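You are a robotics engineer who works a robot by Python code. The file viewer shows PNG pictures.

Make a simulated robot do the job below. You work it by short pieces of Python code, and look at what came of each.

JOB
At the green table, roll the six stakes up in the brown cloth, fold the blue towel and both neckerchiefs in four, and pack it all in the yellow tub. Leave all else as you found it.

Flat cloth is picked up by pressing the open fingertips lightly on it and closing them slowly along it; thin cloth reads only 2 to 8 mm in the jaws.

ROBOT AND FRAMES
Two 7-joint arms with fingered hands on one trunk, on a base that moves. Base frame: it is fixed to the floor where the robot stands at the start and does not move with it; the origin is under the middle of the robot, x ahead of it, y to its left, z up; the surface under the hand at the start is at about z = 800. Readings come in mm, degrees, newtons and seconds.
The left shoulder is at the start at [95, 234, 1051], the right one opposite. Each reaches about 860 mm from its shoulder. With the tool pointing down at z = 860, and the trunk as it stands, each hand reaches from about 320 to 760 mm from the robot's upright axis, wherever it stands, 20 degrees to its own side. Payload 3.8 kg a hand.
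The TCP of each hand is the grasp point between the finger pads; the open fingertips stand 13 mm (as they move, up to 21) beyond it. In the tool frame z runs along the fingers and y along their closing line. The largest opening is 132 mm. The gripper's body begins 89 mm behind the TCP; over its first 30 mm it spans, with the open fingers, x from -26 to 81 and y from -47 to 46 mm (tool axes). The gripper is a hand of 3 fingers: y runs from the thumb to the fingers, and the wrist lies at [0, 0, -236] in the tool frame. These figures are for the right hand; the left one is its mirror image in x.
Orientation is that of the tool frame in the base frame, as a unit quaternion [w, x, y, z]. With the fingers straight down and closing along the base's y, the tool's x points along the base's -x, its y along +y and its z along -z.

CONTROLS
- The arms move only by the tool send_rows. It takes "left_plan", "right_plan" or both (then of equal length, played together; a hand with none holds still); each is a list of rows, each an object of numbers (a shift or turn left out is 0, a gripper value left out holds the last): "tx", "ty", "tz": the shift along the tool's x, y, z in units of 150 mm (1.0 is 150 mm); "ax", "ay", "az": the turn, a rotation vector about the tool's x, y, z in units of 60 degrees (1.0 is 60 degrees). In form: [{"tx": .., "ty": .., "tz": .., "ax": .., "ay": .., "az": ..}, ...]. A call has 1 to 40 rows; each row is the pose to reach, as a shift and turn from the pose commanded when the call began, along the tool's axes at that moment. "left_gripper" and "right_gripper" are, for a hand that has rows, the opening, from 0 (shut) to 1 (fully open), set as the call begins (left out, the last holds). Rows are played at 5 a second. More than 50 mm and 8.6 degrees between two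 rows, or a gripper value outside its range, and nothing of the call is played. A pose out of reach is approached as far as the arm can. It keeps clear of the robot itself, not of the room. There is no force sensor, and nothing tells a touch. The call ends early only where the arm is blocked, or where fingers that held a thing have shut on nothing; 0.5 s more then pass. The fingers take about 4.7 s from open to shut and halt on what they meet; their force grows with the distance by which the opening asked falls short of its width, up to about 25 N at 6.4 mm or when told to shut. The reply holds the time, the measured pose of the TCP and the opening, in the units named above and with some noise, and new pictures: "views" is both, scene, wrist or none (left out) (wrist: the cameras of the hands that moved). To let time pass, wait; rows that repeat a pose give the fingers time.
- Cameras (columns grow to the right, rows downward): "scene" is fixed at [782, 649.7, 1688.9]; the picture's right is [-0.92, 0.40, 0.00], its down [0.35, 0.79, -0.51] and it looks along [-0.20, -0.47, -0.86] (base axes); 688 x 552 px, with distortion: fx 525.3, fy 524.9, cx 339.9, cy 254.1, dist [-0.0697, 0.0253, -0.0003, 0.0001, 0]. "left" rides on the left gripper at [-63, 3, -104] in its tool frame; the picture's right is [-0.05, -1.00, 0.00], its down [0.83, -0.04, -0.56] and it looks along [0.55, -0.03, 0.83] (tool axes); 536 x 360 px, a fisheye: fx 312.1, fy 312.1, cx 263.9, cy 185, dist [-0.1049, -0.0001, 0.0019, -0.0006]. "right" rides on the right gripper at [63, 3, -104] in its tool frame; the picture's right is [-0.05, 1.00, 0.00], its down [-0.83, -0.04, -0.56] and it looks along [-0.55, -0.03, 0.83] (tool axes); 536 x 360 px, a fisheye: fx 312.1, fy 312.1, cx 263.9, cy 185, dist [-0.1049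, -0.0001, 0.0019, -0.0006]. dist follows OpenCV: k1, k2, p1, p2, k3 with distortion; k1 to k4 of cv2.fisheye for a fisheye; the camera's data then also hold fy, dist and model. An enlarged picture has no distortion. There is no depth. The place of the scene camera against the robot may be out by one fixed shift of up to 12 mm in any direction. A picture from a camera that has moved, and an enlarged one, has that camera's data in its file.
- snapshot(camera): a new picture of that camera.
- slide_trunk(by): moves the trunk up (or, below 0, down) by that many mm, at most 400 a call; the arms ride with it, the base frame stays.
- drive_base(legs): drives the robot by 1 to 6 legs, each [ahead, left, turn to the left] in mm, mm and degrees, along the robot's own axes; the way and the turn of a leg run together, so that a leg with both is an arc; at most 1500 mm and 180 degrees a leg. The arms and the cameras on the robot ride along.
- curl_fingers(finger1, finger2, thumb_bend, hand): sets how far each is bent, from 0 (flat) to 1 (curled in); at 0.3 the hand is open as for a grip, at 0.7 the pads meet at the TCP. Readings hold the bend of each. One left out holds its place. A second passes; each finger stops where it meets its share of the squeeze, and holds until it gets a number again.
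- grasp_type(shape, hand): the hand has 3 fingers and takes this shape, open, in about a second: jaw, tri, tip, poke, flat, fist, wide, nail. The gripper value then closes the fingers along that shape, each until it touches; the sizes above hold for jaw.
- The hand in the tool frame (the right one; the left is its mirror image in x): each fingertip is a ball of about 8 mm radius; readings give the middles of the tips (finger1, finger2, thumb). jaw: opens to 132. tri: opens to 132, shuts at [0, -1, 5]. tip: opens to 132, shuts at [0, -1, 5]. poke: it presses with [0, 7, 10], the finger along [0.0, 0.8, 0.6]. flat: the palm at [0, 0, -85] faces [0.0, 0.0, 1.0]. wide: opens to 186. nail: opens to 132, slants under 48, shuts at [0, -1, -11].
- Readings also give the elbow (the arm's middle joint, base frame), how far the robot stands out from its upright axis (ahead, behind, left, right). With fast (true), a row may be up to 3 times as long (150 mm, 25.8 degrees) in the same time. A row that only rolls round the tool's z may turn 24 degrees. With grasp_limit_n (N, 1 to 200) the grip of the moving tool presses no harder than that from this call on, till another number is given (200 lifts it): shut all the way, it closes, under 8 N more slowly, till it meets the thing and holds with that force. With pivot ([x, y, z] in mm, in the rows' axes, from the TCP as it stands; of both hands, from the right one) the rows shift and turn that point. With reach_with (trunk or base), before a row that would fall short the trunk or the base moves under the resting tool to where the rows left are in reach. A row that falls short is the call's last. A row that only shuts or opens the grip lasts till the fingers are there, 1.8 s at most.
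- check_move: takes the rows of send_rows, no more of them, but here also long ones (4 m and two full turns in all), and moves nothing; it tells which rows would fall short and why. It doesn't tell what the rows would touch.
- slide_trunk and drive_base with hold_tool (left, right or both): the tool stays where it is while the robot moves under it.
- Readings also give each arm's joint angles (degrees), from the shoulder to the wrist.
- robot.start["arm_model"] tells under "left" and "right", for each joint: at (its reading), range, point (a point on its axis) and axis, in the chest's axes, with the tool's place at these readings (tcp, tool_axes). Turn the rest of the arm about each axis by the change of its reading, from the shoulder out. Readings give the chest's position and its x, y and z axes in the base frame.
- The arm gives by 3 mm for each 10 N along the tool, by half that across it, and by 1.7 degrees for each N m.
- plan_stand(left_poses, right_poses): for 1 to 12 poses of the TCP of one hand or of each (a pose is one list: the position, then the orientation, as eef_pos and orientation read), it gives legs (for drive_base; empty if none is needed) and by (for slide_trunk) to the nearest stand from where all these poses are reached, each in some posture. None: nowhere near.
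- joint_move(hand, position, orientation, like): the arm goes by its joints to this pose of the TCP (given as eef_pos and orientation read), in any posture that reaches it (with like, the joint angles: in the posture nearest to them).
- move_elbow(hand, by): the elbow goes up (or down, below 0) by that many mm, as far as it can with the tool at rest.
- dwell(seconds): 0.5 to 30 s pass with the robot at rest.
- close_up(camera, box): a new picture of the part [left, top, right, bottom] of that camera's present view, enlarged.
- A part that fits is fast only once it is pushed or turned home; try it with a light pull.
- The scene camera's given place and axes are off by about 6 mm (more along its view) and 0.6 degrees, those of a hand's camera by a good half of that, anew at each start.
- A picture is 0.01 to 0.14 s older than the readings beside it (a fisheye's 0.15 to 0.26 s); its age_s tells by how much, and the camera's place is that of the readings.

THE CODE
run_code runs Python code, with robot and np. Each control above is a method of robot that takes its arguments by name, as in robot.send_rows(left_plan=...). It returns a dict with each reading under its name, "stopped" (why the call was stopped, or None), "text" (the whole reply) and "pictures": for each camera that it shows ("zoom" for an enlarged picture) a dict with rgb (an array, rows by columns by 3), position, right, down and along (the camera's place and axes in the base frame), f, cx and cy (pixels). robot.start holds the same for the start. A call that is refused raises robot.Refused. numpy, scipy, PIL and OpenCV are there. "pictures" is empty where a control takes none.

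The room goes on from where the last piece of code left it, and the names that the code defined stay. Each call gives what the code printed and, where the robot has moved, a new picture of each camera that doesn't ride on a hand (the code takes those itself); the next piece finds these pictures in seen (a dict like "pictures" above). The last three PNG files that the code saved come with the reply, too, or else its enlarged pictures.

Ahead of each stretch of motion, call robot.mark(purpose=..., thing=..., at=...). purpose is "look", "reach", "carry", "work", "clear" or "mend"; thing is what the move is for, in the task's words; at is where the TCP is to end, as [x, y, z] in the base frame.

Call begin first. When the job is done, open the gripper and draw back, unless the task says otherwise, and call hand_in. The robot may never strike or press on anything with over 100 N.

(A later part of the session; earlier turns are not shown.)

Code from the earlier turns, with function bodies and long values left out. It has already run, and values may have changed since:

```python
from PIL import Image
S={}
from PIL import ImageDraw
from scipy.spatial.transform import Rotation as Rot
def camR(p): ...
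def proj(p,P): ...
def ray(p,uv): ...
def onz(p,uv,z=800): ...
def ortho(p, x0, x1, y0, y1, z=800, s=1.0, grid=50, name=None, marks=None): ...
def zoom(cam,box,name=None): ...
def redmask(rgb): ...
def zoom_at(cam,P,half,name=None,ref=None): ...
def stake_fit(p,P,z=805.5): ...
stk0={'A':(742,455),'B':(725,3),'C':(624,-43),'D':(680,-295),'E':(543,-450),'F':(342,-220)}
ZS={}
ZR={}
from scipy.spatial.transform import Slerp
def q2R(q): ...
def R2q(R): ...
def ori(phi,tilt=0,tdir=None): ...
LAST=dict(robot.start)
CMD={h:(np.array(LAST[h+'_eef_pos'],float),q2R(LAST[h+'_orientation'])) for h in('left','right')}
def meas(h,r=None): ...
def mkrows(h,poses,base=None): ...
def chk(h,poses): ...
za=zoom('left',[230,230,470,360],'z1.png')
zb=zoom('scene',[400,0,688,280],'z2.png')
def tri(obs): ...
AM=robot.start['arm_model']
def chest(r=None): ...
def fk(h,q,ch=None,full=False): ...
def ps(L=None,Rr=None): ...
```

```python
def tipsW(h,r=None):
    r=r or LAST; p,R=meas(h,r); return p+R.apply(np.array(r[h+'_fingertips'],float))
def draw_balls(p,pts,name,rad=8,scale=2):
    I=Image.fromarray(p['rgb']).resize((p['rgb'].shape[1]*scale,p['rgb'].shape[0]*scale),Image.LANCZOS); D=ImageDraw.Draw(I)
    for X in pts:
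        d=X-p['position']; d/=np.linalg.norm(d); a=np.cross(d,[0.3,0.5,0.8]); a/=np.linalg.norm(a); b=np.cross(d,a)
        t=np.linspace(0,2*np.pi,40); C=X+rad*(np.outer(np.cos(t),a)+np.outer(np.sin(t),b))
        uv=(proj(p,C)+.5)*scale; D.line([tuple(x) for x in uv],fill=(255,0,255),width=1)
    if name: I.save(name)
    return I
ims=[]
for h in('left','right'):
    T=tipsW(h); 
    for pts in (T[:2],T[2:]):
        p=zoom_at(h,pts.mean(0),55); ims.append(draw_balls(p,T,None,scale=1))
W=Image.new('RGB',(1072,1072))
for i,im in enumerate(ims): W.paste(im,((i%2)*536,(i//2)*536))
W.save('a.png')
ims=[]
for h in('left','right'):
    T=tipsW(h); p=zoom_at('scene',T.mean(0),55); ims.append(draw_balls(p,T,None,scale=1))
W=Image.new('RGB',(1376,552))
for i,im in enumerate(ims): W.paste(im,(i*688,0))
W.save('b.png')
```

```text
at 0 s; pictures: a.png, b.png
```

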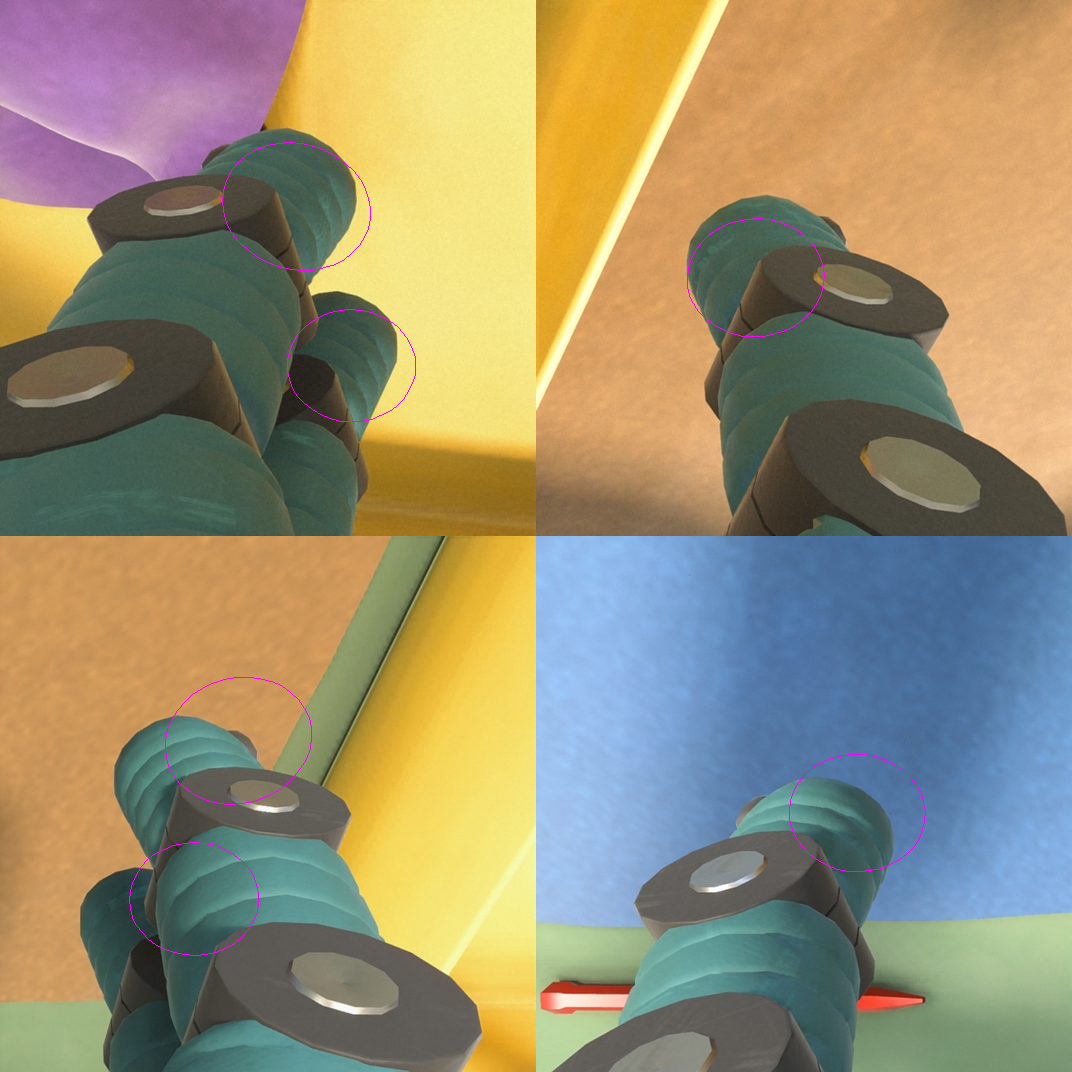

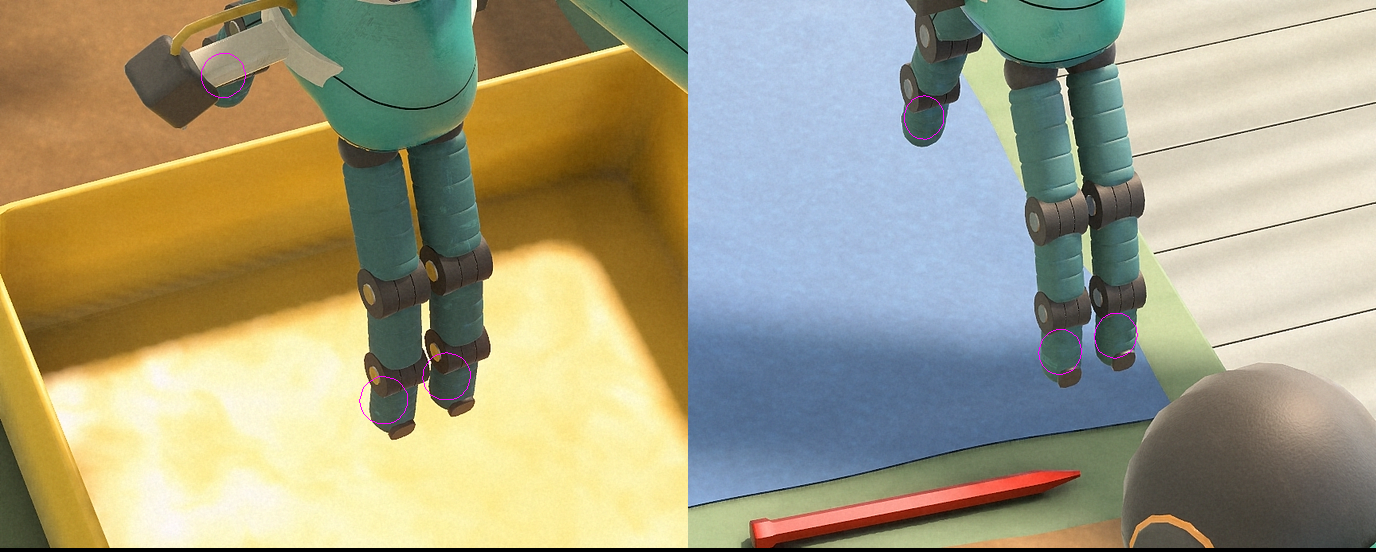

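```python
from scipy.optimize import least_squares
CAL={c:np.zeros(6) for c in('scene','left','right')}
def fix(p,cam,cal=None):
    c=CAL[cam] if cal is None else cal
    R=camR(p); U,_,Vt=np.linalg.svd(R); R=U@Vt
    q=dict(p); q['position']=p['position']+R@c[:3]; R2=R@Rot.from_rotvec(np.radians(c[3:])).as_matrix()
    q['right'],q['down'],q['along']=R2.T; return q
OBS=[]  # (cam, raw picture (no rgb), uv, point id or known xyz, sigma_mm)
def slim(p): return {k:v for k,v in p.items() if k!='rgb'}
offs={'left':[(-15,-14),(-18,-18),(1,-22)],'right':[(-51,39),(-50,26),(-33,23)]}
soffs={'left':[(9.5,12),(5,13),(6,9)],'right':[(2,8),(1,8),(1,7)]}
for h in('left','right'):
    T=tipsW(h)
    for idx in ([0,1],[2]):
        p=zoom_at(h,T[idx].mean(0),55)
        for i in idx: OBS.append((h,slim(p),proj(p,T[i:i+1])[0]+offs[h][i],T[i],0.7))
    p=zoom_at('scene',T.mean(0),55)
    for i in range(3): OBS.append(('scene',slim(p),proj(p,T[i:i+1])[0]+soffs[h][i],T[i],2.5))
def tiles(ims,name,cols=3,size=400):
    rows=(len(ims)+cols-1)//cols; W=Image.new('RGB',(cols*size,rows*size))
    for i,im in enumerate(ims): W.paste(im.resize((size,size)),((i%cols)*size,(i//cols)*size))
    W.save(name)
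feat={'brFR':(524,-204),'blFL':(514,-262),'Ctip':(645,40),'Dtip':(756,-336),'Ftip':(264,-202),'blNL':(200,-222)}
ims=[];FP={}
for k,(x,y) in feat.items():
    for cam in('scene','right','left'):
        uv=proj(S[cam],np.array([[x,y,800.]]))[0]; H,Wd=S[cam]['rgb'].shape[:2]
        if not(0<uv[0]<Wd and 0<uv[1]<H): continue
        p=zoom_at(cam,(x,y,800),45); FP[k,cam]=p
        ims.append(ortho(p,x-25,x+25,y-25,y+25,s=6,grid=10)); print(len(ims),k,cam)
tiles(ims,'a.png',cols=4,size=300)
```

```text
1 brFR scene
2 brFR right
3 blFL scene
4 blFL right
5 Ctip scene
6 Ctip right
7 Dtip scene
8 Dtip right
9 Ftip scene
10 Ftip left
11 blNL scene
12 blNL left
at 0 s; pictures: a.png
```

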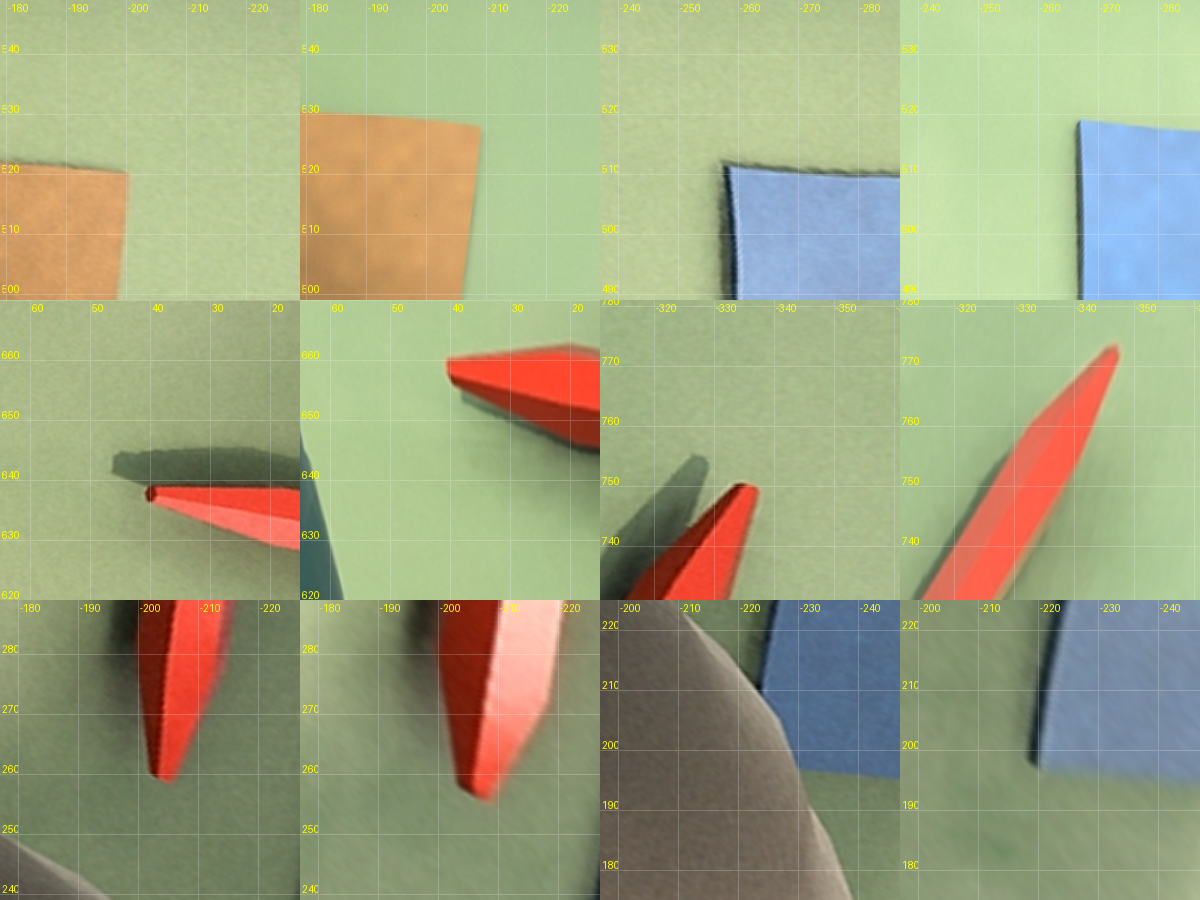

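```python
rd={('brFR','scene'):(520.2,-200.5),('brFR','right'):(527.8,-209.2),('blFL','scene'):(511.3,-258.5),('blFL','right'):(518.8,-267.2),
('Ctip','scene'):(637.7,39.8),('Ctip','right'):(658.7,40.5),('Dtip','scene'):(749.8,-335.3),('Dtip','right'):(773,-346.8),('Ftip','scene'):(259.2,-204),('Ftip','left'):(256.8,-206.2),('blNL','scene'):(197,-221),('blNL','left'):(197,-220.5)}
PTS={k:[x,y,{'br':1.2,'bl':2.5}.get(k[:2],4.5)] for k,(x,y) in feat.items()}
for (k,cam),(x,y) in rd.items():
    p=FP[k,cam]; OBS.append((cam,slim(p),proj(p,np.array([[x,y,800.]]))[0],k,1.5))
ZT=800.
def ba(zprior=(800,8),verbose=True):
    global ZT
    keys=list(PTS); cams=['scene','left','right']
    def res(v):
        r=[]; cal={c:v[6*i:6*i+6] for i,c in enumerate(cams)}; zt=v[18]
        for cam,p,uv,X,sg in OBS:
            if isinstance(X,str): j=keys.index(X); X=np.r_[v[19+2*j:21+2*j],zt+PTS[X][2]]
            q=fix(p,cam,cal[cam]); d=ray(q,uv)[0]; e=X-q['position']; r+=list((e-d*(e@d))/sg)
        r+=list(cal['scene']/[7,7,9,.4,.4,.4]); r+=list(cal['left']/[3,3,3,.25,.25,.25]); r+=list(cal['right']/[3,3,3,.25,.25,.25]); r.append((zt-zprior[0])/zprior[1])
        return np.array(r)
    v0=np.r_[np.zeros(18),800,np.array([PTS[k][:2] for k in keys],float).ravel()]
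    s=least_squares(res,v0); 
    for i,c in enumerate(cams): CAL[c]=s.x[6*i:6*i+6]
    ZT=s.x[18]; cov=np.linalg.inv(s.jac.T@s.jac)
    if verbose:
        with np.printoptions(precision=2): print(CAL,'ZT',ZT,'+-',cov[18,18]**.5,'cost',2*s.cost); print({k:s.x[19+2*j:21+2*j] for j,k in enumerate(keys)})
ba()
def snap(cam):
    return fix(robot.snapshot(camera=cam)['pictures'][cam],cam)
def zm(cam,P,half,name=None,ref=None):
    ref=ref or snap(cam); return fix(zoom_at(cam,P,half,name,ref),cam)
STK={}
for k,(x,y) in stk0.items():
    STK[k]=stake_fit(fix(ZS[k],'scene'),(x,y,805),ZT+5); print(k,STK[k])
for k in ZR:
    x,y=stk0[k]; print(k,stake_fit(fix(ZR[k],'right'),(x,y,805),ZT+5))
ortho(snap('right'),180,600,-300,150,z=ZT+1,s=2,name='a.png');ortho(snap('left'),180,600,-300,150,z=ZT+1,s=2,name='b.png')
```

```text
{'scene': array([-4.1 , -3.79,  0.55, -0.  ,  0.14,  0.22]), 'left': array([ 0.5 ,  2.07,  1.38, -0.1 ,  0.26,  0.09]), 'right': array([ 5.29, -3.16, -1.8 ,  0.27,  0.12, -0.18])} ZT 804.0814811836561 +- 1.8637177222245018 cost 20.557878654313054
{'brFR': array([ 519.01, -201.06]), 'blFL': array([ 509.93, -257.53]), 'Ctip': array([639.04,  40.85]), 'Dtip': array([ 748.8 , -331.46]), 'Ftip': array([ 261.28, -199.02]), 'blNL': array([ 199.  , -217.36])}
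A {'head': array([744.5, 531.9]), 'tip': array([742.2, 372.8]), 'c': array([743.3, 452.3]), 'L': np.float64(159.1184001949437), 'w': np.float64(10.087745439296674), 'ang': np.float64(-90.82066513579599)}
B {'head': array([729.9,  86.4]), 'tip': array([721.1, -77.6]), 'c': array([725.5,   4.4]), 'L': np.float64(164.22664362710117), 'w': np.float64(9.436237090794089), 'ang': np.float64(-93.0434625396647)}
C {'head': array([ 610. , -121.7]), 'tip': array([638.8,  41.7]), 'c': array([624.4, -40. ]), 'L': np.float64(165.98961469708067), 'w': np.float64(10.354313693976335), 'ang': np.float64(79.99176593093475)}
D {'head': array([ 610.9, -247. ]), 'tip': array([ 748.3, -331.5]), 'c': array([ 679.6, -289.3]), 'L': np.float64(161.34035132534083), 'w': np.float64(13.964929063808604), 'ang': np.float64(-31.59560061898718)}
E {'head': array([ 539.3, -528.3]), 'tip': array([ 550.1, -359. ]), 'c': array([ 544.7, -443.6]), 'L': np.float64(169.5971195963634), 'w': np.float64(6.3429535117797045), 'ang': np.float64(86.36301920188191)}
F {'head': array([ 421., -219.]), 'tip': array([ 262.3, -199.4]), 'c': array([ 341.7, -209.2]), 'L': np.float64(159.9007250410291), 'w': np.float64(12.30790249129836), 'ang': np.float64(172.95070042485844)}
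C {'head': array([ 610.8, -116.9]), 'tip': array([639.1,  40.7]), 'c': array([624.9, -38.1]), 'L': np.float64(160.07380914066277), 'w': np.float64(14.012154185826208), 'ang': np.float64(79.83762159706724)}
D {'head': array([ 608.8, -246.4]), 'tip': array([ 747.4, -330.2]), 'c': array([ 678.1, -288.3]), 'L': np.float64(161.9007071441569), 'w': np.float64(8.028542777989447), 'ang': np.float64(-31.158741697626894)}
F {'head': array([ 421.9, -223.7]), 'tip': array([ 261.7, -198.5]), 'c': array([ 341.8, -211.1]), 'L': np.float64(162.0777483617212), 'w': np.float64(10.076363551848036), 'ang': np.float64(171.06923047559366)}
at 0 s; pictures: a.png, b.png
```

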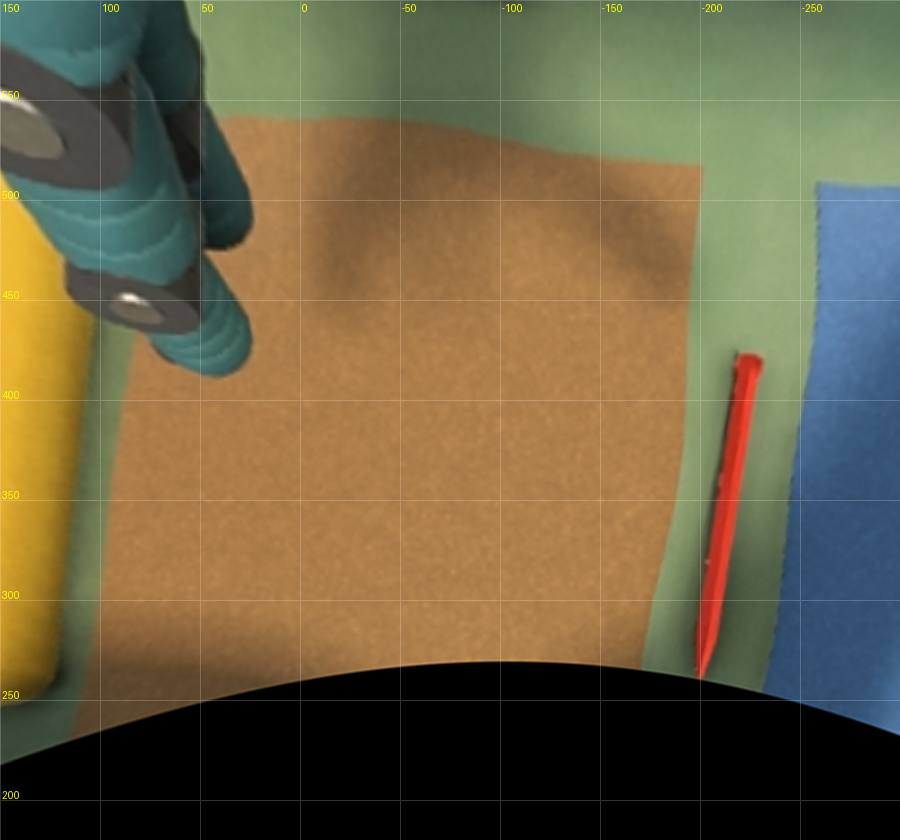

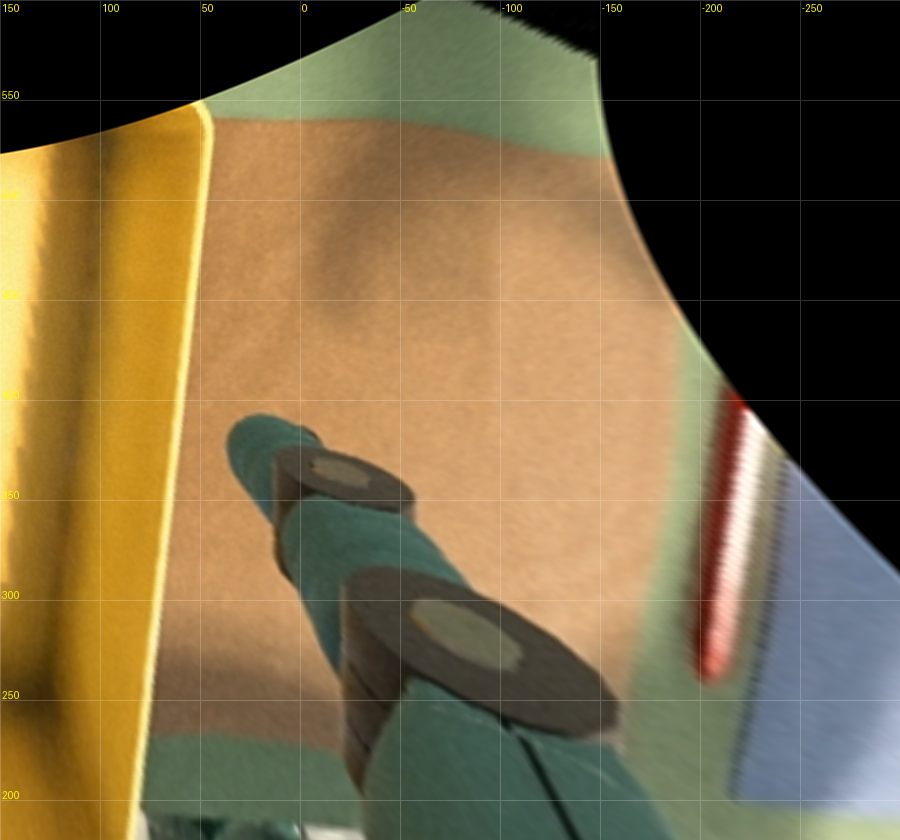

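```python
def dense(start,wps,blend=30):
    """polyline through the waypoints with rounded corners; returns dense positions and rotations"""
    P=[np.asarray(start[0],float)]+[np.asarray(w[0],float) for w in wps]; Rs=[start[1]]+[w[1] for w in wps]
    seg=[max(np.linalg.norm(P[i+1]-P[i]),np.degrees((Rs[i].inv()*Rs[i+1]).magnitude())*1.0,1e-3) for i in range(len(P)-1)]
    s=np.r_[0,np.cumsum(seg)]; n=max(int(s[-1]/1.0),20); ss=np.linspace(0,s[-1],n)
    X=np.stack([np.interp(ss,s,[p[k] for p in P]) for k in range(3)],1)
    for i in range(1,len(P)-1):
        b=min(blend,seg[i-1]*0.5,seg[i]*0.5)
        if b<1: continue
        a0=P[i]+(P[i-1]-P[i])*b/seg[i-1]; a1=P[i]+(P[i+1]-P[i])*b/seg[i]
        m=np.abs(ss-s[i])<b; t=((ss[m]-s[i]+b)/(2*b))[:,None]
        X[m]=(1-t)**2*a0+2*t*(1-t)*P[i]+t**2*a1
    return X,Slerp(s,Rot.concatenate(Rs))(np.clip(ss,0,s[-1]))
def cost(X,RR,v,w):
    dp=np.linalg.norm(np.diff(X,axis=0),axis=1)/v; da=np.degrees((RR[:-1].inv()*RR[1:]).magnitude())/w
    return np.r_[0,np.cumsum(np.maximum(dp,da)+1e-9)]
def ease(n):
    v=np.minimum(1,np.minimum(np.arange(1,n+1),np.arange(n,0,-1))/2.5); return np.cumsum(v)/v.sum(),v.sum()
def plan(W,v=42,w=7.8,n=None,blend=30):
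    D={h:dense(CMD[h],W[h],blend) for h in W}; C={h:cost(*D[h],v,w) for h in W}
    need=max(C[h][-1] for h in W); k=n or 1
    while ease(k)[1]<need: k+=1
    u=ease(k)[0]; out={}
    for h in W:
        X,RR=D[h]; idx=np.interp(u*C[h][-1],C[h],np.arange(len(X)))
        Ri=Slerp(np.arange(len(X)),RR)(np.clip(idx,0,len(X)-1))
        out[h]=[(np.array([np.interp(t,np.arange(len(X)),X[:,j]) for j in range(3)]),Ri[i]) for i,t in enumerate(idx)]
        out[h][-1]=(np.asarray(W[h][-1][0],float),W[h][-1][1])
    return out
def brief(r,hs=('left','right')):
    for h in hs:
        p,R=meas(h,r); e=p-CMD[h][0]
        print(f"{h}: pos {p} err {e} rot_err {np.degrees((CMD[h][1].inv()*R).magnitude()):.1f} w {r[h+'_width']} bend {r[h+'_bend']} tips {r[h+'_fingertips']} q {r[h+'_joint angles']}")
    if r['stopped']: print('STOPPED:',r['stopped'])
def resync(hs=('left','right')):
    for h in hs: CMD[h]=meas(h)
def play(PL,grip=None,quiet=False,**kw):
    global LAST
    n=len(next(iter(PL.values()))); r=None
    for a in range(0,n,40):
        args={h+'_plan':mkrows(h,PL[h][a:a+40]) for h in PL}
        if grip and a==0:
            for h,g in grip.items(): args[h+'_gripper']=float(np.clip(g/132.,0,1))
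        r=robot.send_rows(**args,**kw); LAST=r
        if r['stopped']:
            brief(r,PL.keys()); print(r['text'][:600]); resync(PL.keys()); raise RuntimeError('stopped: '+str(r['stopped']))
        for h in PL: CMD[h]=PL[h][a:a+40][-1]
    if not quiet: brief(r,PL.keys())
    return r
def precheck(PL):
    ok=True
    for h in PL:
        poses=PL[h]; 
        if len(poses)>40: poses=[poses[int(round(i))] for i in np.linspace(0,len(poses)-1,40)]
        t=chk(h,poses)
        if not t.startswith('every row is in reach'): print(h,t); ok=False
    return ok
def go(W,grip=None,v=42,w=7.8,n=None,blend=30,check=True,quiet=False,**kw):
    PL=plan(W,v,w,n,blend)
    if check and not precheck(PL): raise RuntimeError('not in reach')
    return play(PL,grip,quiet,**kw)
def mark(purpose,thing,at): robot.mark(purpose=purpose,thing=thing,at=[float(round(a,1)) for a in at])
def shape(h,s):
    global LAST
    LAST=robot.grasp_type(shape=s,hand=h); brief(LAST,[h])
mark('reach','stake',[342,-211,810])
shape('right','nail')
r=go({'right':[((342,-211,875),ori(81.5))]},grip={'right':22},n=14)
print(r['text'])
```

```text
right: pos [ 344.7 -142.4 1009.5] err [0.  0.1 0. ] rot_err 0.0 w 131.9 bend [0.3, 0.3, 0.3] tips [[11.8, 73.5, 5.3], [-12.1, 74.0, 4.8], [-0.1, -74.7, 4.6]] q [136.3, 74.9, -65.0, 127.9, 124.9, -98.2, -1.3]
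right: pos [ 341.7 -210.4  874.8] err [-0.3  0.6 -0.2] rot_err 0.5 w 21.2 bend [0.69, 0.69, 0.52] tips [[11.6, 19.0, -10.8], [-11.6, 18.3, -11.3], [0.3, -19.8, -11.9]] q [117.8, 89.4, -72.9, 142.7, 105.7, -84.9, -1.7]
clock: 4.2
left_eef_pos: [451.3, 195.1, 953.4]
left_orientation: [-0.001, 0.002, 1.0, -0.001]
left_width: 131.9
left_shape: jaw
left_bend: [0.3, 0.3, 0.3]
left_fingertips: [[-12.5, 73.5, 4.6], [11.9, 73.2, 5.1], [-0.1, -74.8, 4.2]]
left_joint angles: [123.9, 77.7, -69.4, 114.7, -69.9, 97.7, -22.9]
left_elbow: [313.0, 456.1, 1140.0]
right_eef_pos: [341.7, -210.4, 874.8]
right_orientation: [0.0, 0.071, 0.997, 0.003]
right_width: 21.2
right_shape: nail
right_bend: [0.69, 0.69, 0.52]
right_fingertips: [[11.6, 19.0, -10.8], [-11.6, 18.3, -11.3], [0.3, -19.8, -11.9]]
right_joint angles: [117.8, 89.4, -72.9, 142.7, 105.7, -84.9, -1.7]
right_elbow: [262.9, -500.1, 1128.1]
right joints allow a turn about the tool's z of: [170.0, -170.0]
trunk travel left (down, up): [-344.0, 138.0]
robot x, y, heading: [1.0, 2.3, 0.1]
stands out: [540.0, 280.0, 520.0, 570.0]
chest position: [47.8, 0.0, 1043.1]
chest axes: [[0.8699, 0.0, -0.4933], [0.0, 1.0, 0.0], [0.4933, 0.0, 0.8699]]
at 4 s; pictures: scene
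```

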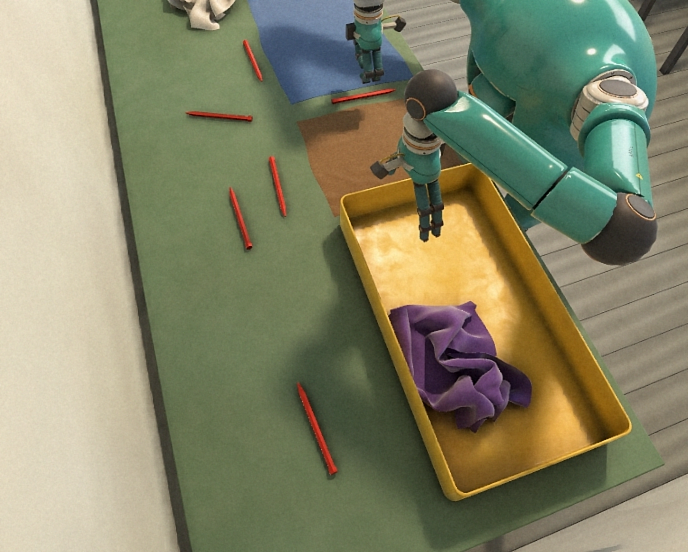

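```python
p=snap('right'); T=tipsW('right')
draw_balls(p,T,'a.png')
pz=zm('right',(342,-211,808),130,ref=p)
print(stake_fit(pz,(342,-211,808),ZT+5))
ortho(pz,240,450,-290,-130,z=ZT+5,s=4,grid=10,name='b.png')
ps_=zm('scene',T.mean(0),55); draw_balls(ps_,T,'c.png',scale=1)
```

```text
{'head': array([ 424.2, -223.9]), 'tip': array([ 262.4, -198.1]), 'c': array([ 343.3, -211. ]), 'L': np.float64(163.77515774458686), 'w': np.float64(9.628139182032054), 'ang': np.float64(170.95812149936168)}
at 4 s; pictures: a.png, b.png, c.png
```

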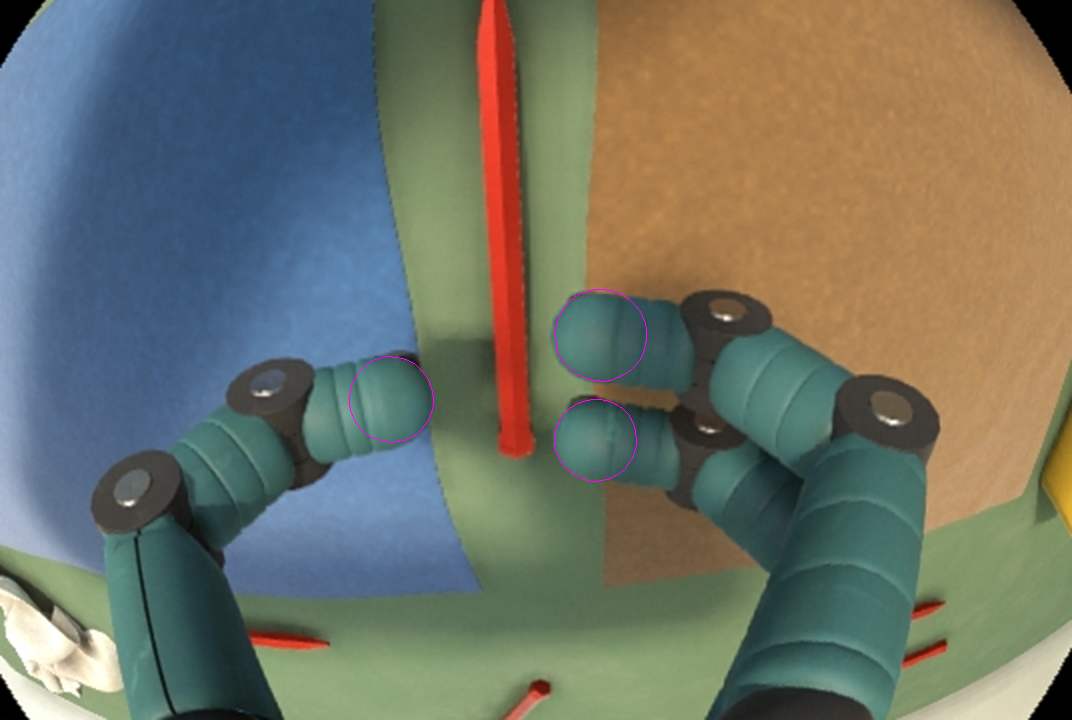

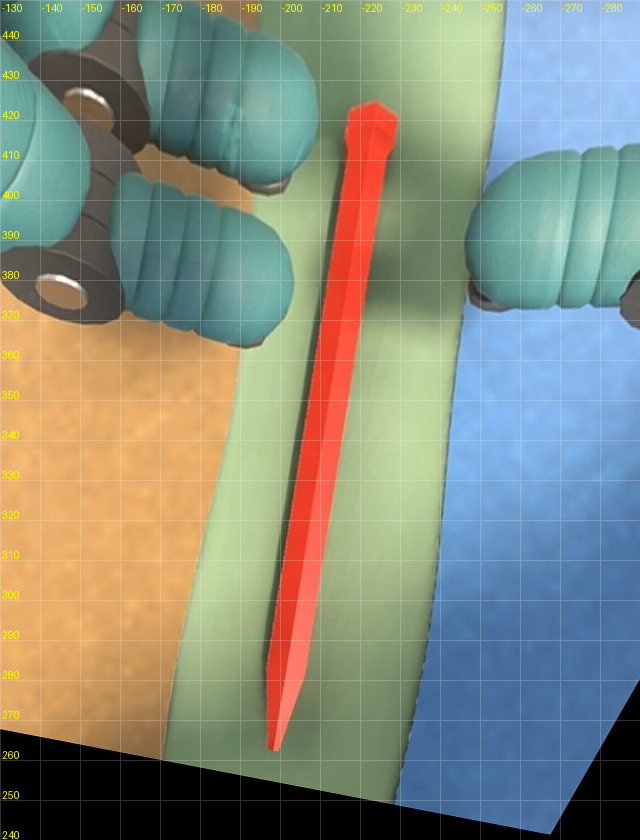

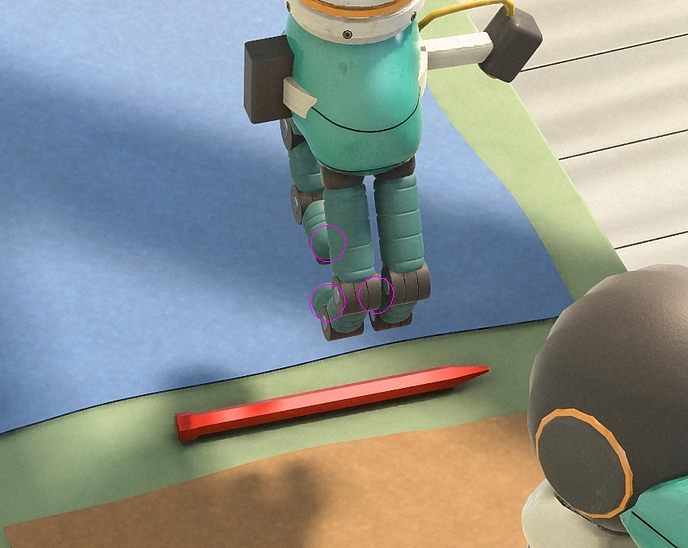

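```python
r=go({'right':[((349,-211.5,850),ori(81)),((349,-211.5,804),ori(81))]},v=22)
p=zm('right',meas('right')[0],80); draw_balls(p,tipsW('right'),'a.png',scale=1)
print(stake_fit(p,(349,-211,808),ZT+5))
```

```text
right: pos [ 349.  -210.8  803.9] err [ 0.   0.7 -0.1] rot_err 0.3 w 21.2 bend [0.69, 0.69, 0.52] tips [[11.6, 19.0, -10.8], [-11.6, 18.3, -11.3], [0.3, -19.8, -11.9]] q [107.7, 85.8, -78.0, 142.6, 91.4, -79.2, 0.9]
{'head': array([ 390.7, -218.4]), 'tip': array([ 312.6, -206.2]), 'c': array([ 351.6, -212.3]), 'L': np.float64(79.0534681013597), 'w': np.float64(9.812114447008287), 'ang': np.float64(171.09942108273748)}
at 6 s; pictures: scene, a.png
```

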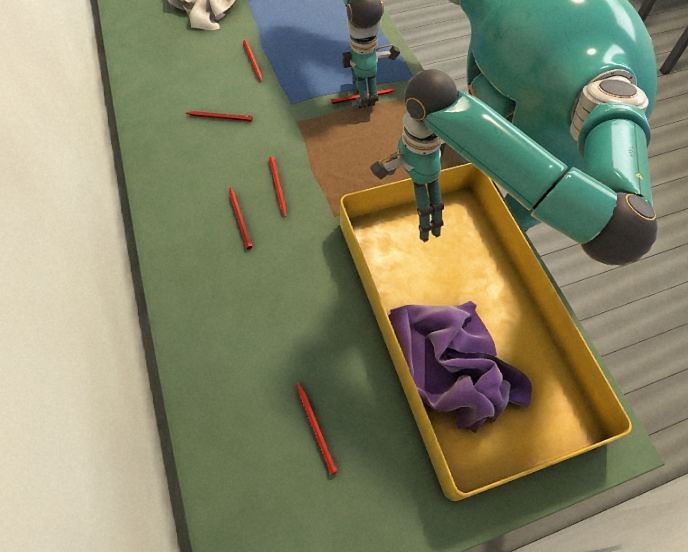

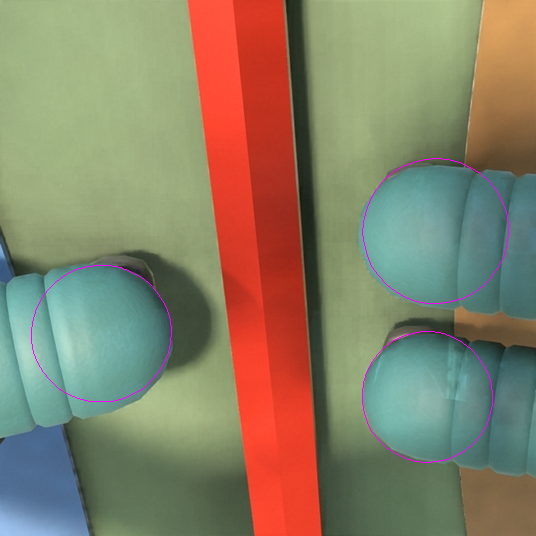

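```python
r=go({'right':[((349,-211.8,800.5),ori(81))]},v=22)
p=zm('right',meas('right')[0],80); draw_balls(p,tipsW('right'),'a.png',scale=1)
print(stake_fit(p,(349,-211,808),ZT+5))
```

```text
right: pos [ 348.9 -210.6  800.1] err [-0.1  1.2 -0.4] rot_err 0.3 w 21.2 bend [0.69, 0.69, 0.52] tips [[11.6, 19.0, -10.8], [-11.6, 18.3, -11.3], [0.3, -19.8, -11.9]] q [107.2, 85.6, -78.3, 142.6, 90.6, -78.9, 1.1]
{'head': array([ 386.7, -217.5]), 'tip': array([ 311.5, -205.7]), 'c': array([ 349.1, -211.6]), 'L': np.float64(76.12468635091088), 'w': np.float64(9.501535134244927), 'ang': np.float64(171.10827701936893)}
at 6 s; pictures: scene, a.png
```

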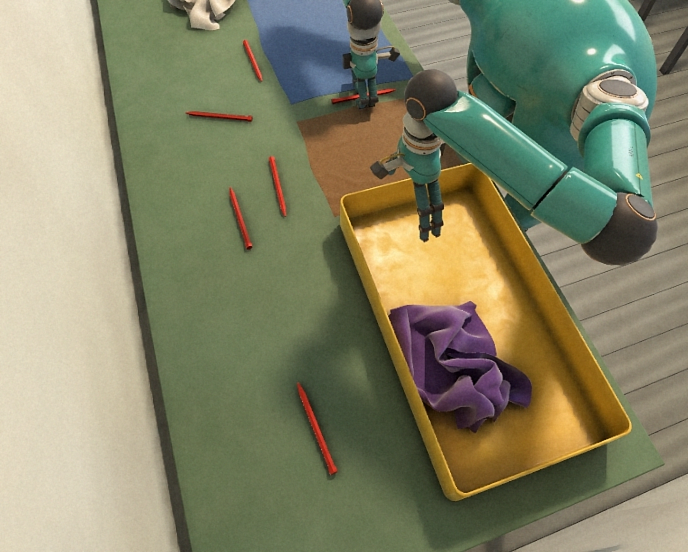

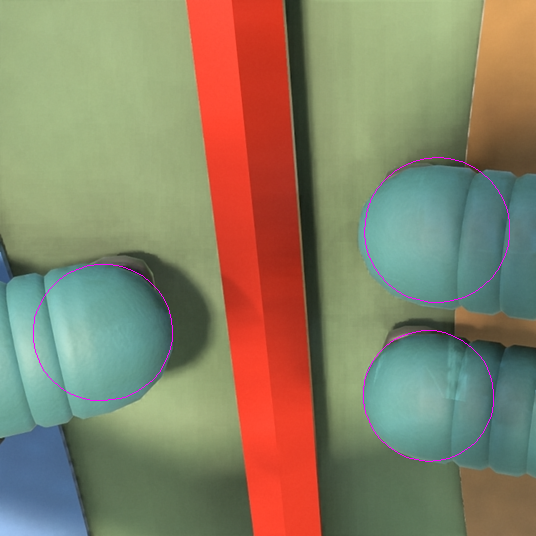

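```python
ZT=805.
def hold(hs,n,grip=None,dz=0,**kw):
    return play({h:[(CMD[h][0]+[0,0,dz],CMD[h][1])]*n for h in hs},grip,**kw)
def line(h,dp,n):
    p,R=CMD[h]; return [(p+np.array(dp,float)*(i+1)/n,R) for i in range(n)]
r=hold(['right'],3,{'right':0},dz=1.5,grasp_limit_n=5)
mark('carry','stake',[455,-50,805])
r=play({'right':line('right',[0,0,24],3)})
p=zm('right',meas('right')[0],110); draw_balls(p,tipsW('right'),'a.png',scale=1)
zm('scene',meas('right')[0],55,'b.png')
```

```text
right: pos [ 348.7 -211.4  801.9] err [-0.3  0.4 -0.1] rot_err 0.3 w 8.8 bend [0.73, 0.73, 0.57] tips [[12.4, 11.0, -10.9], [-12.6, 10.8, -10.1], [0.0, -13.7, -11.9]] q [107.3, 85.8, -78.1, 142.7, 91.0, -79.0, 1.0]
right: pos [ 348.1 -211.6  826.1] err [-0.9  0.2  0.1] rot_err 0.3 w 7.0 bend [0.73, 0.73, 0.57] tips [[12.4, 11.0, -10.9], [-12.6, 10.8, -10.1], [0.0, -13.7, -11.9]] q [110.1, 87.1, -75.6, 142.8, 95.9, -81.1, 0.1]
at 8 s; pictures: scene, a.png, b.png
```

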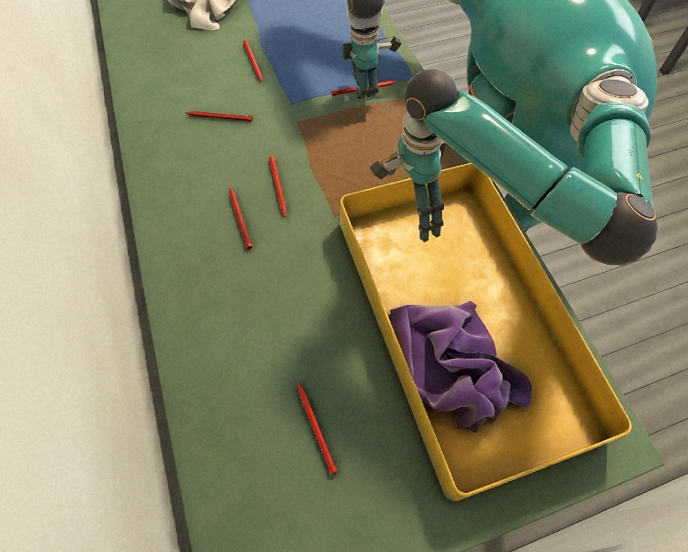

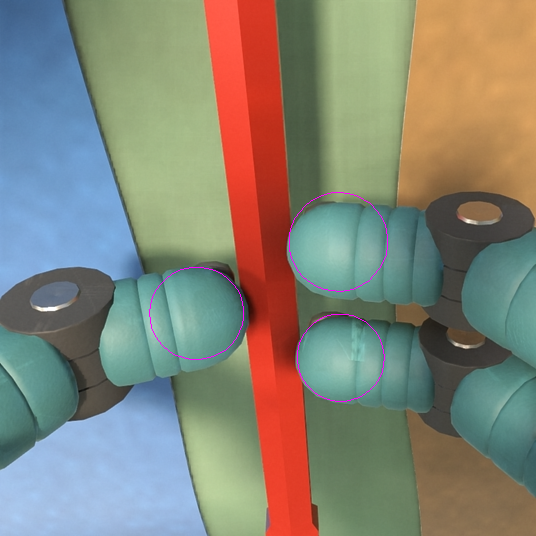

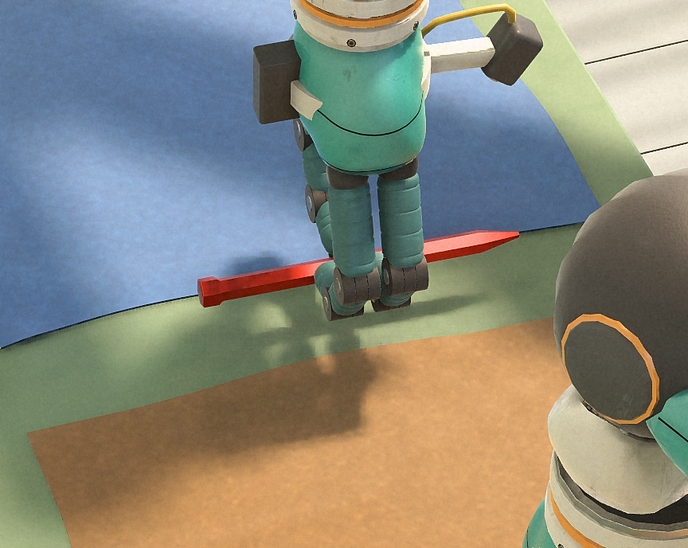

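```python
PH=174.5
r=go({'right':[((365,-185,850),ori(100)),((450,-50,850),ori(PH)),((450,-50,806),ori(PH))]},v=36,blend=25)
mark('clear','stake',[450,-50,850])
r=hold(['right'],2,{'right':22})
mark('reach','stake',[545,-450,803])
r=go({'right':[((450,-50,860),ori(PH)),((545,-449,875),ori(176.4)),((545,-449,855),ori(176.4))]})
def see_stake(h,P,half=135,name='b.png'):
    pz=zm(h,(P[0],P[1],ZT+5),half); f=stake_fit(pz,(P[0],P[1],ZT+5),ZT+4.5); print(f)
    if name: ortho(pz,P[0]-110,P[0]+110,P[1]-110,P[1]+110,z=ZT+4.5,s=3,grid=10,name=name,marks=[f['head'],f['tip'],meas(h)[0]])
    return f
f=see_stake('right',(545,-443))
zm('scene',(440,-55,806),70,'c.png')
```

```text
right: pos [449.7 -49.7 805.9] err [-0.3  0.3 -0.1] rot_err 0.1 w 7.0 bend [0.73, 0.73, 0.57] tips [[12.4, 11.0, -10.9], [-12.6, 10.8, -10.1], [0.0, -13.7, -11.9]] q [114.4, 50.5, -77.5, 111.3, 91.5, -85.7, -88.2]
right: pos [449.7 -50.  806.3] err [-0.3  0.   0.3] rot_err 0.3 w 20.3 bend [0.69, 0.69, 0.52] tips [[12.0, 18.1, -10.7], [-11.5, 19.3, -10.9], [0.3, -19.2, -11.9]] q [114.4, 50.6, -77.5, 111.4, 91.5, -85.7, -88.2]
right: pos [ 544.4 -448.6  853.8] err [-0.6  0.4 -1.2] rot_err 0.2 w 20.3 bend [0.69, 0.69, 0.52] tips [[12.0, 18.1, -10.7], [-11.5, 19.3, -10.9], [0.3, -19.2, -11.9]] q [103.6, 91.1, -72.8, 84.1, 100.1, -87.7, -158.5]
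{'head': array([ 542.3, -518.9]), 'tip': array([ 553.1, -360. ]), 'c': array([ 547.7, -439.4]), 'L': np.float64(159.2512789713347), 'w': np.float64(9.742540885319293), 'ang': np.float64(86.10609426737582)}
at 16 s; pictures: scene, b.png, c.png
```

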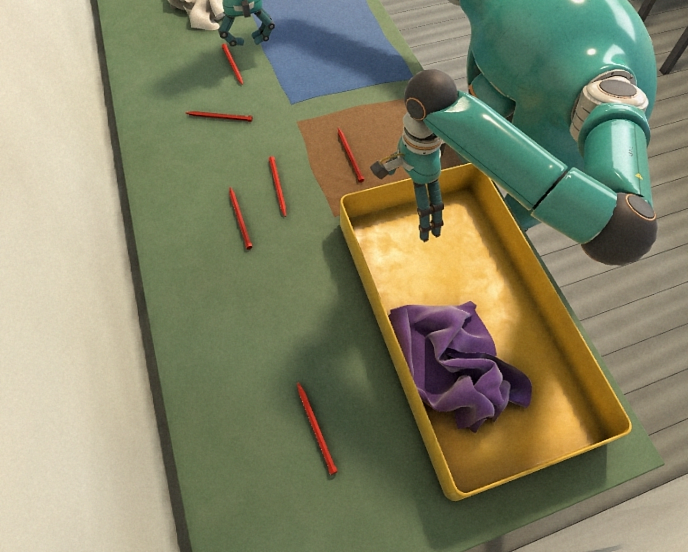

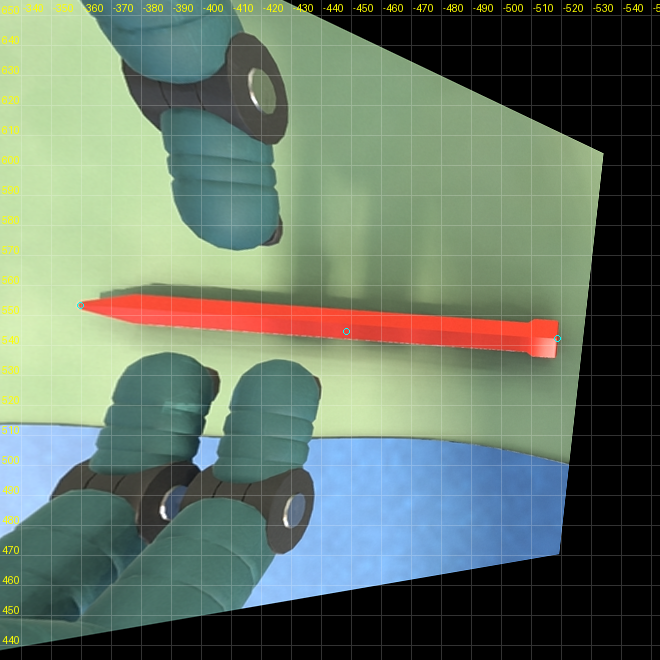

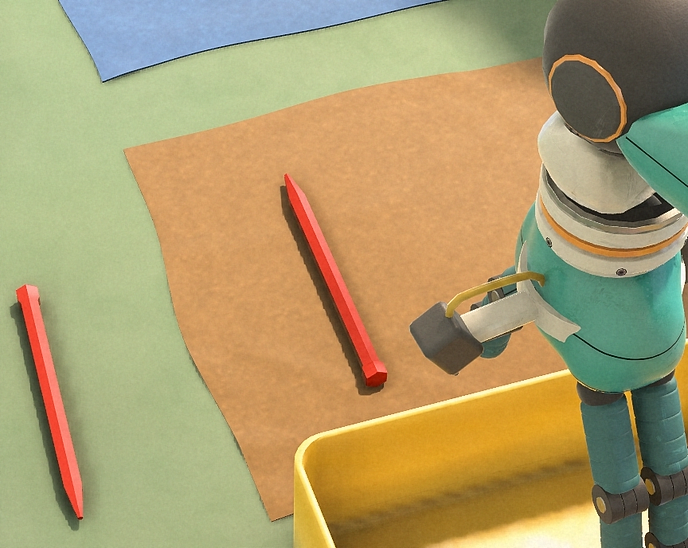

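```python
def pick_stake(h,f,phi,zt=None,off=6):
    zt=zt or ZT
    a=f['head']-f['tip']; a/=np.linalg.norm(a); g=f['c']+a*off
    z0=CMD[h][0][2]
    go({h:[((g[0],g[1],zt+(z0-zt)*0.55),ori(phi)),((g[0],g[1],zt-3),ori(phi))]},v=22,quiet=True)
    r=hold([h],3,{h:0},grasp_limit_n=5)
    return r
r=pick_stake('right',f,176.1)
mark('carry','stake',[438,-61,816])
PL={'right':line('right',[0,0,24],3)}
r=play(PL)
assert 5<r['right_width']<12
r=go({'right':[((535,-410,850),ori(176)),((438,-61,855),ori(PH)),((438,-61,817),ori(PH))]},v=40,blend=25)
p=zm('right',meas('right')[0],130); draw_balls(p,tipsW('right'),'a.png',scale=1)
zm('scene',meas('right')[0],55,'b.png')
```

```text
right: pos [ 547.1 -444.6  801.7] err [-0.2  0.8 -0.3] rot_err 0.3 w 0.0 bend [0.77, 0.77, 0.88] tips [[12.7, 3.2, -10.8], [-12.7, 2.6, -10.9], [-0.6, -6.9, -13.1]] q [98.1, 89.0, -73.6, 84.5, 98.4, -81.3, -157.1]
right: pos [ 547.1 -444.6  826. ] err [-0.2  0.8  0. ] rot_err 0.3 w 0.0 bend [0.76, 0.76, 0.87] tips [[12.7, 3.2, -10.8], [-12.7, 2.6, -10.9], [0.0, -6.2, -11.8]] q [103.1, 90.2, -76.2, 84.6, 100.0, -83.4, -157.4]
Traceback (most recent call last):
  File "code18", line 13, in <module>
    assert 5<r['right_width']<12
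           ^^^^^^^^^^^^^^^^^^^^^
AssertionError
at 21 s; pictures: scene
```

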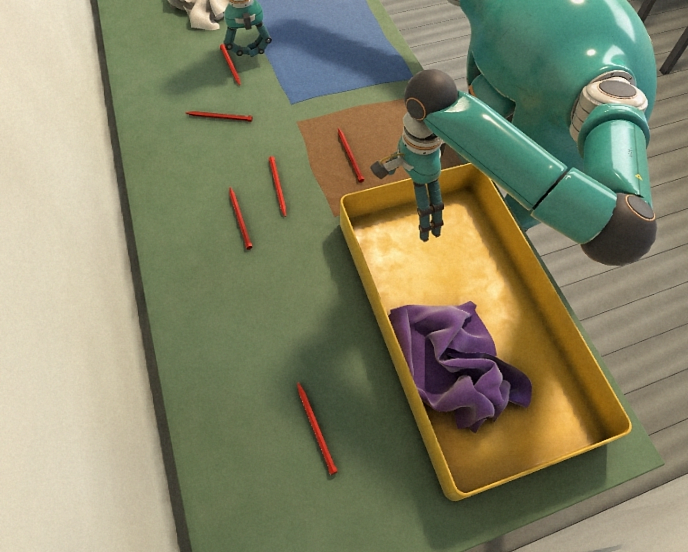

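```python
p=snap('right'); draw_balls(p,tipsW('right'),'a.png')
pE1=zm('right',(548,-450,808),175); 
ortho(pE1,450,650,-560,-340,z=ZT+4.5,s=4,grid=10,name='b.png',marks=[f['head'],f['tip'],meas('right')[0]])
ps_=zm('scene',meas('right')[0],55); draw_balls(ps_,tipsW('right'),'c.png',scale=1)
print(stake_fit(ps_,(548,-400,808),ZT+4.5))
```

```text
{'head': array([ 598.8, -537.2]), 'tip': array([ 600.5, -367. ]), 'c': array([ 599.7, -452.1]), 'L': np.float64(170.19985928566922), 'w': np.float64(9.781568662750528), 'ang': np.float64(89.43333830344817)}
at 21 s; pictures: a.png, b.png, c.png
```

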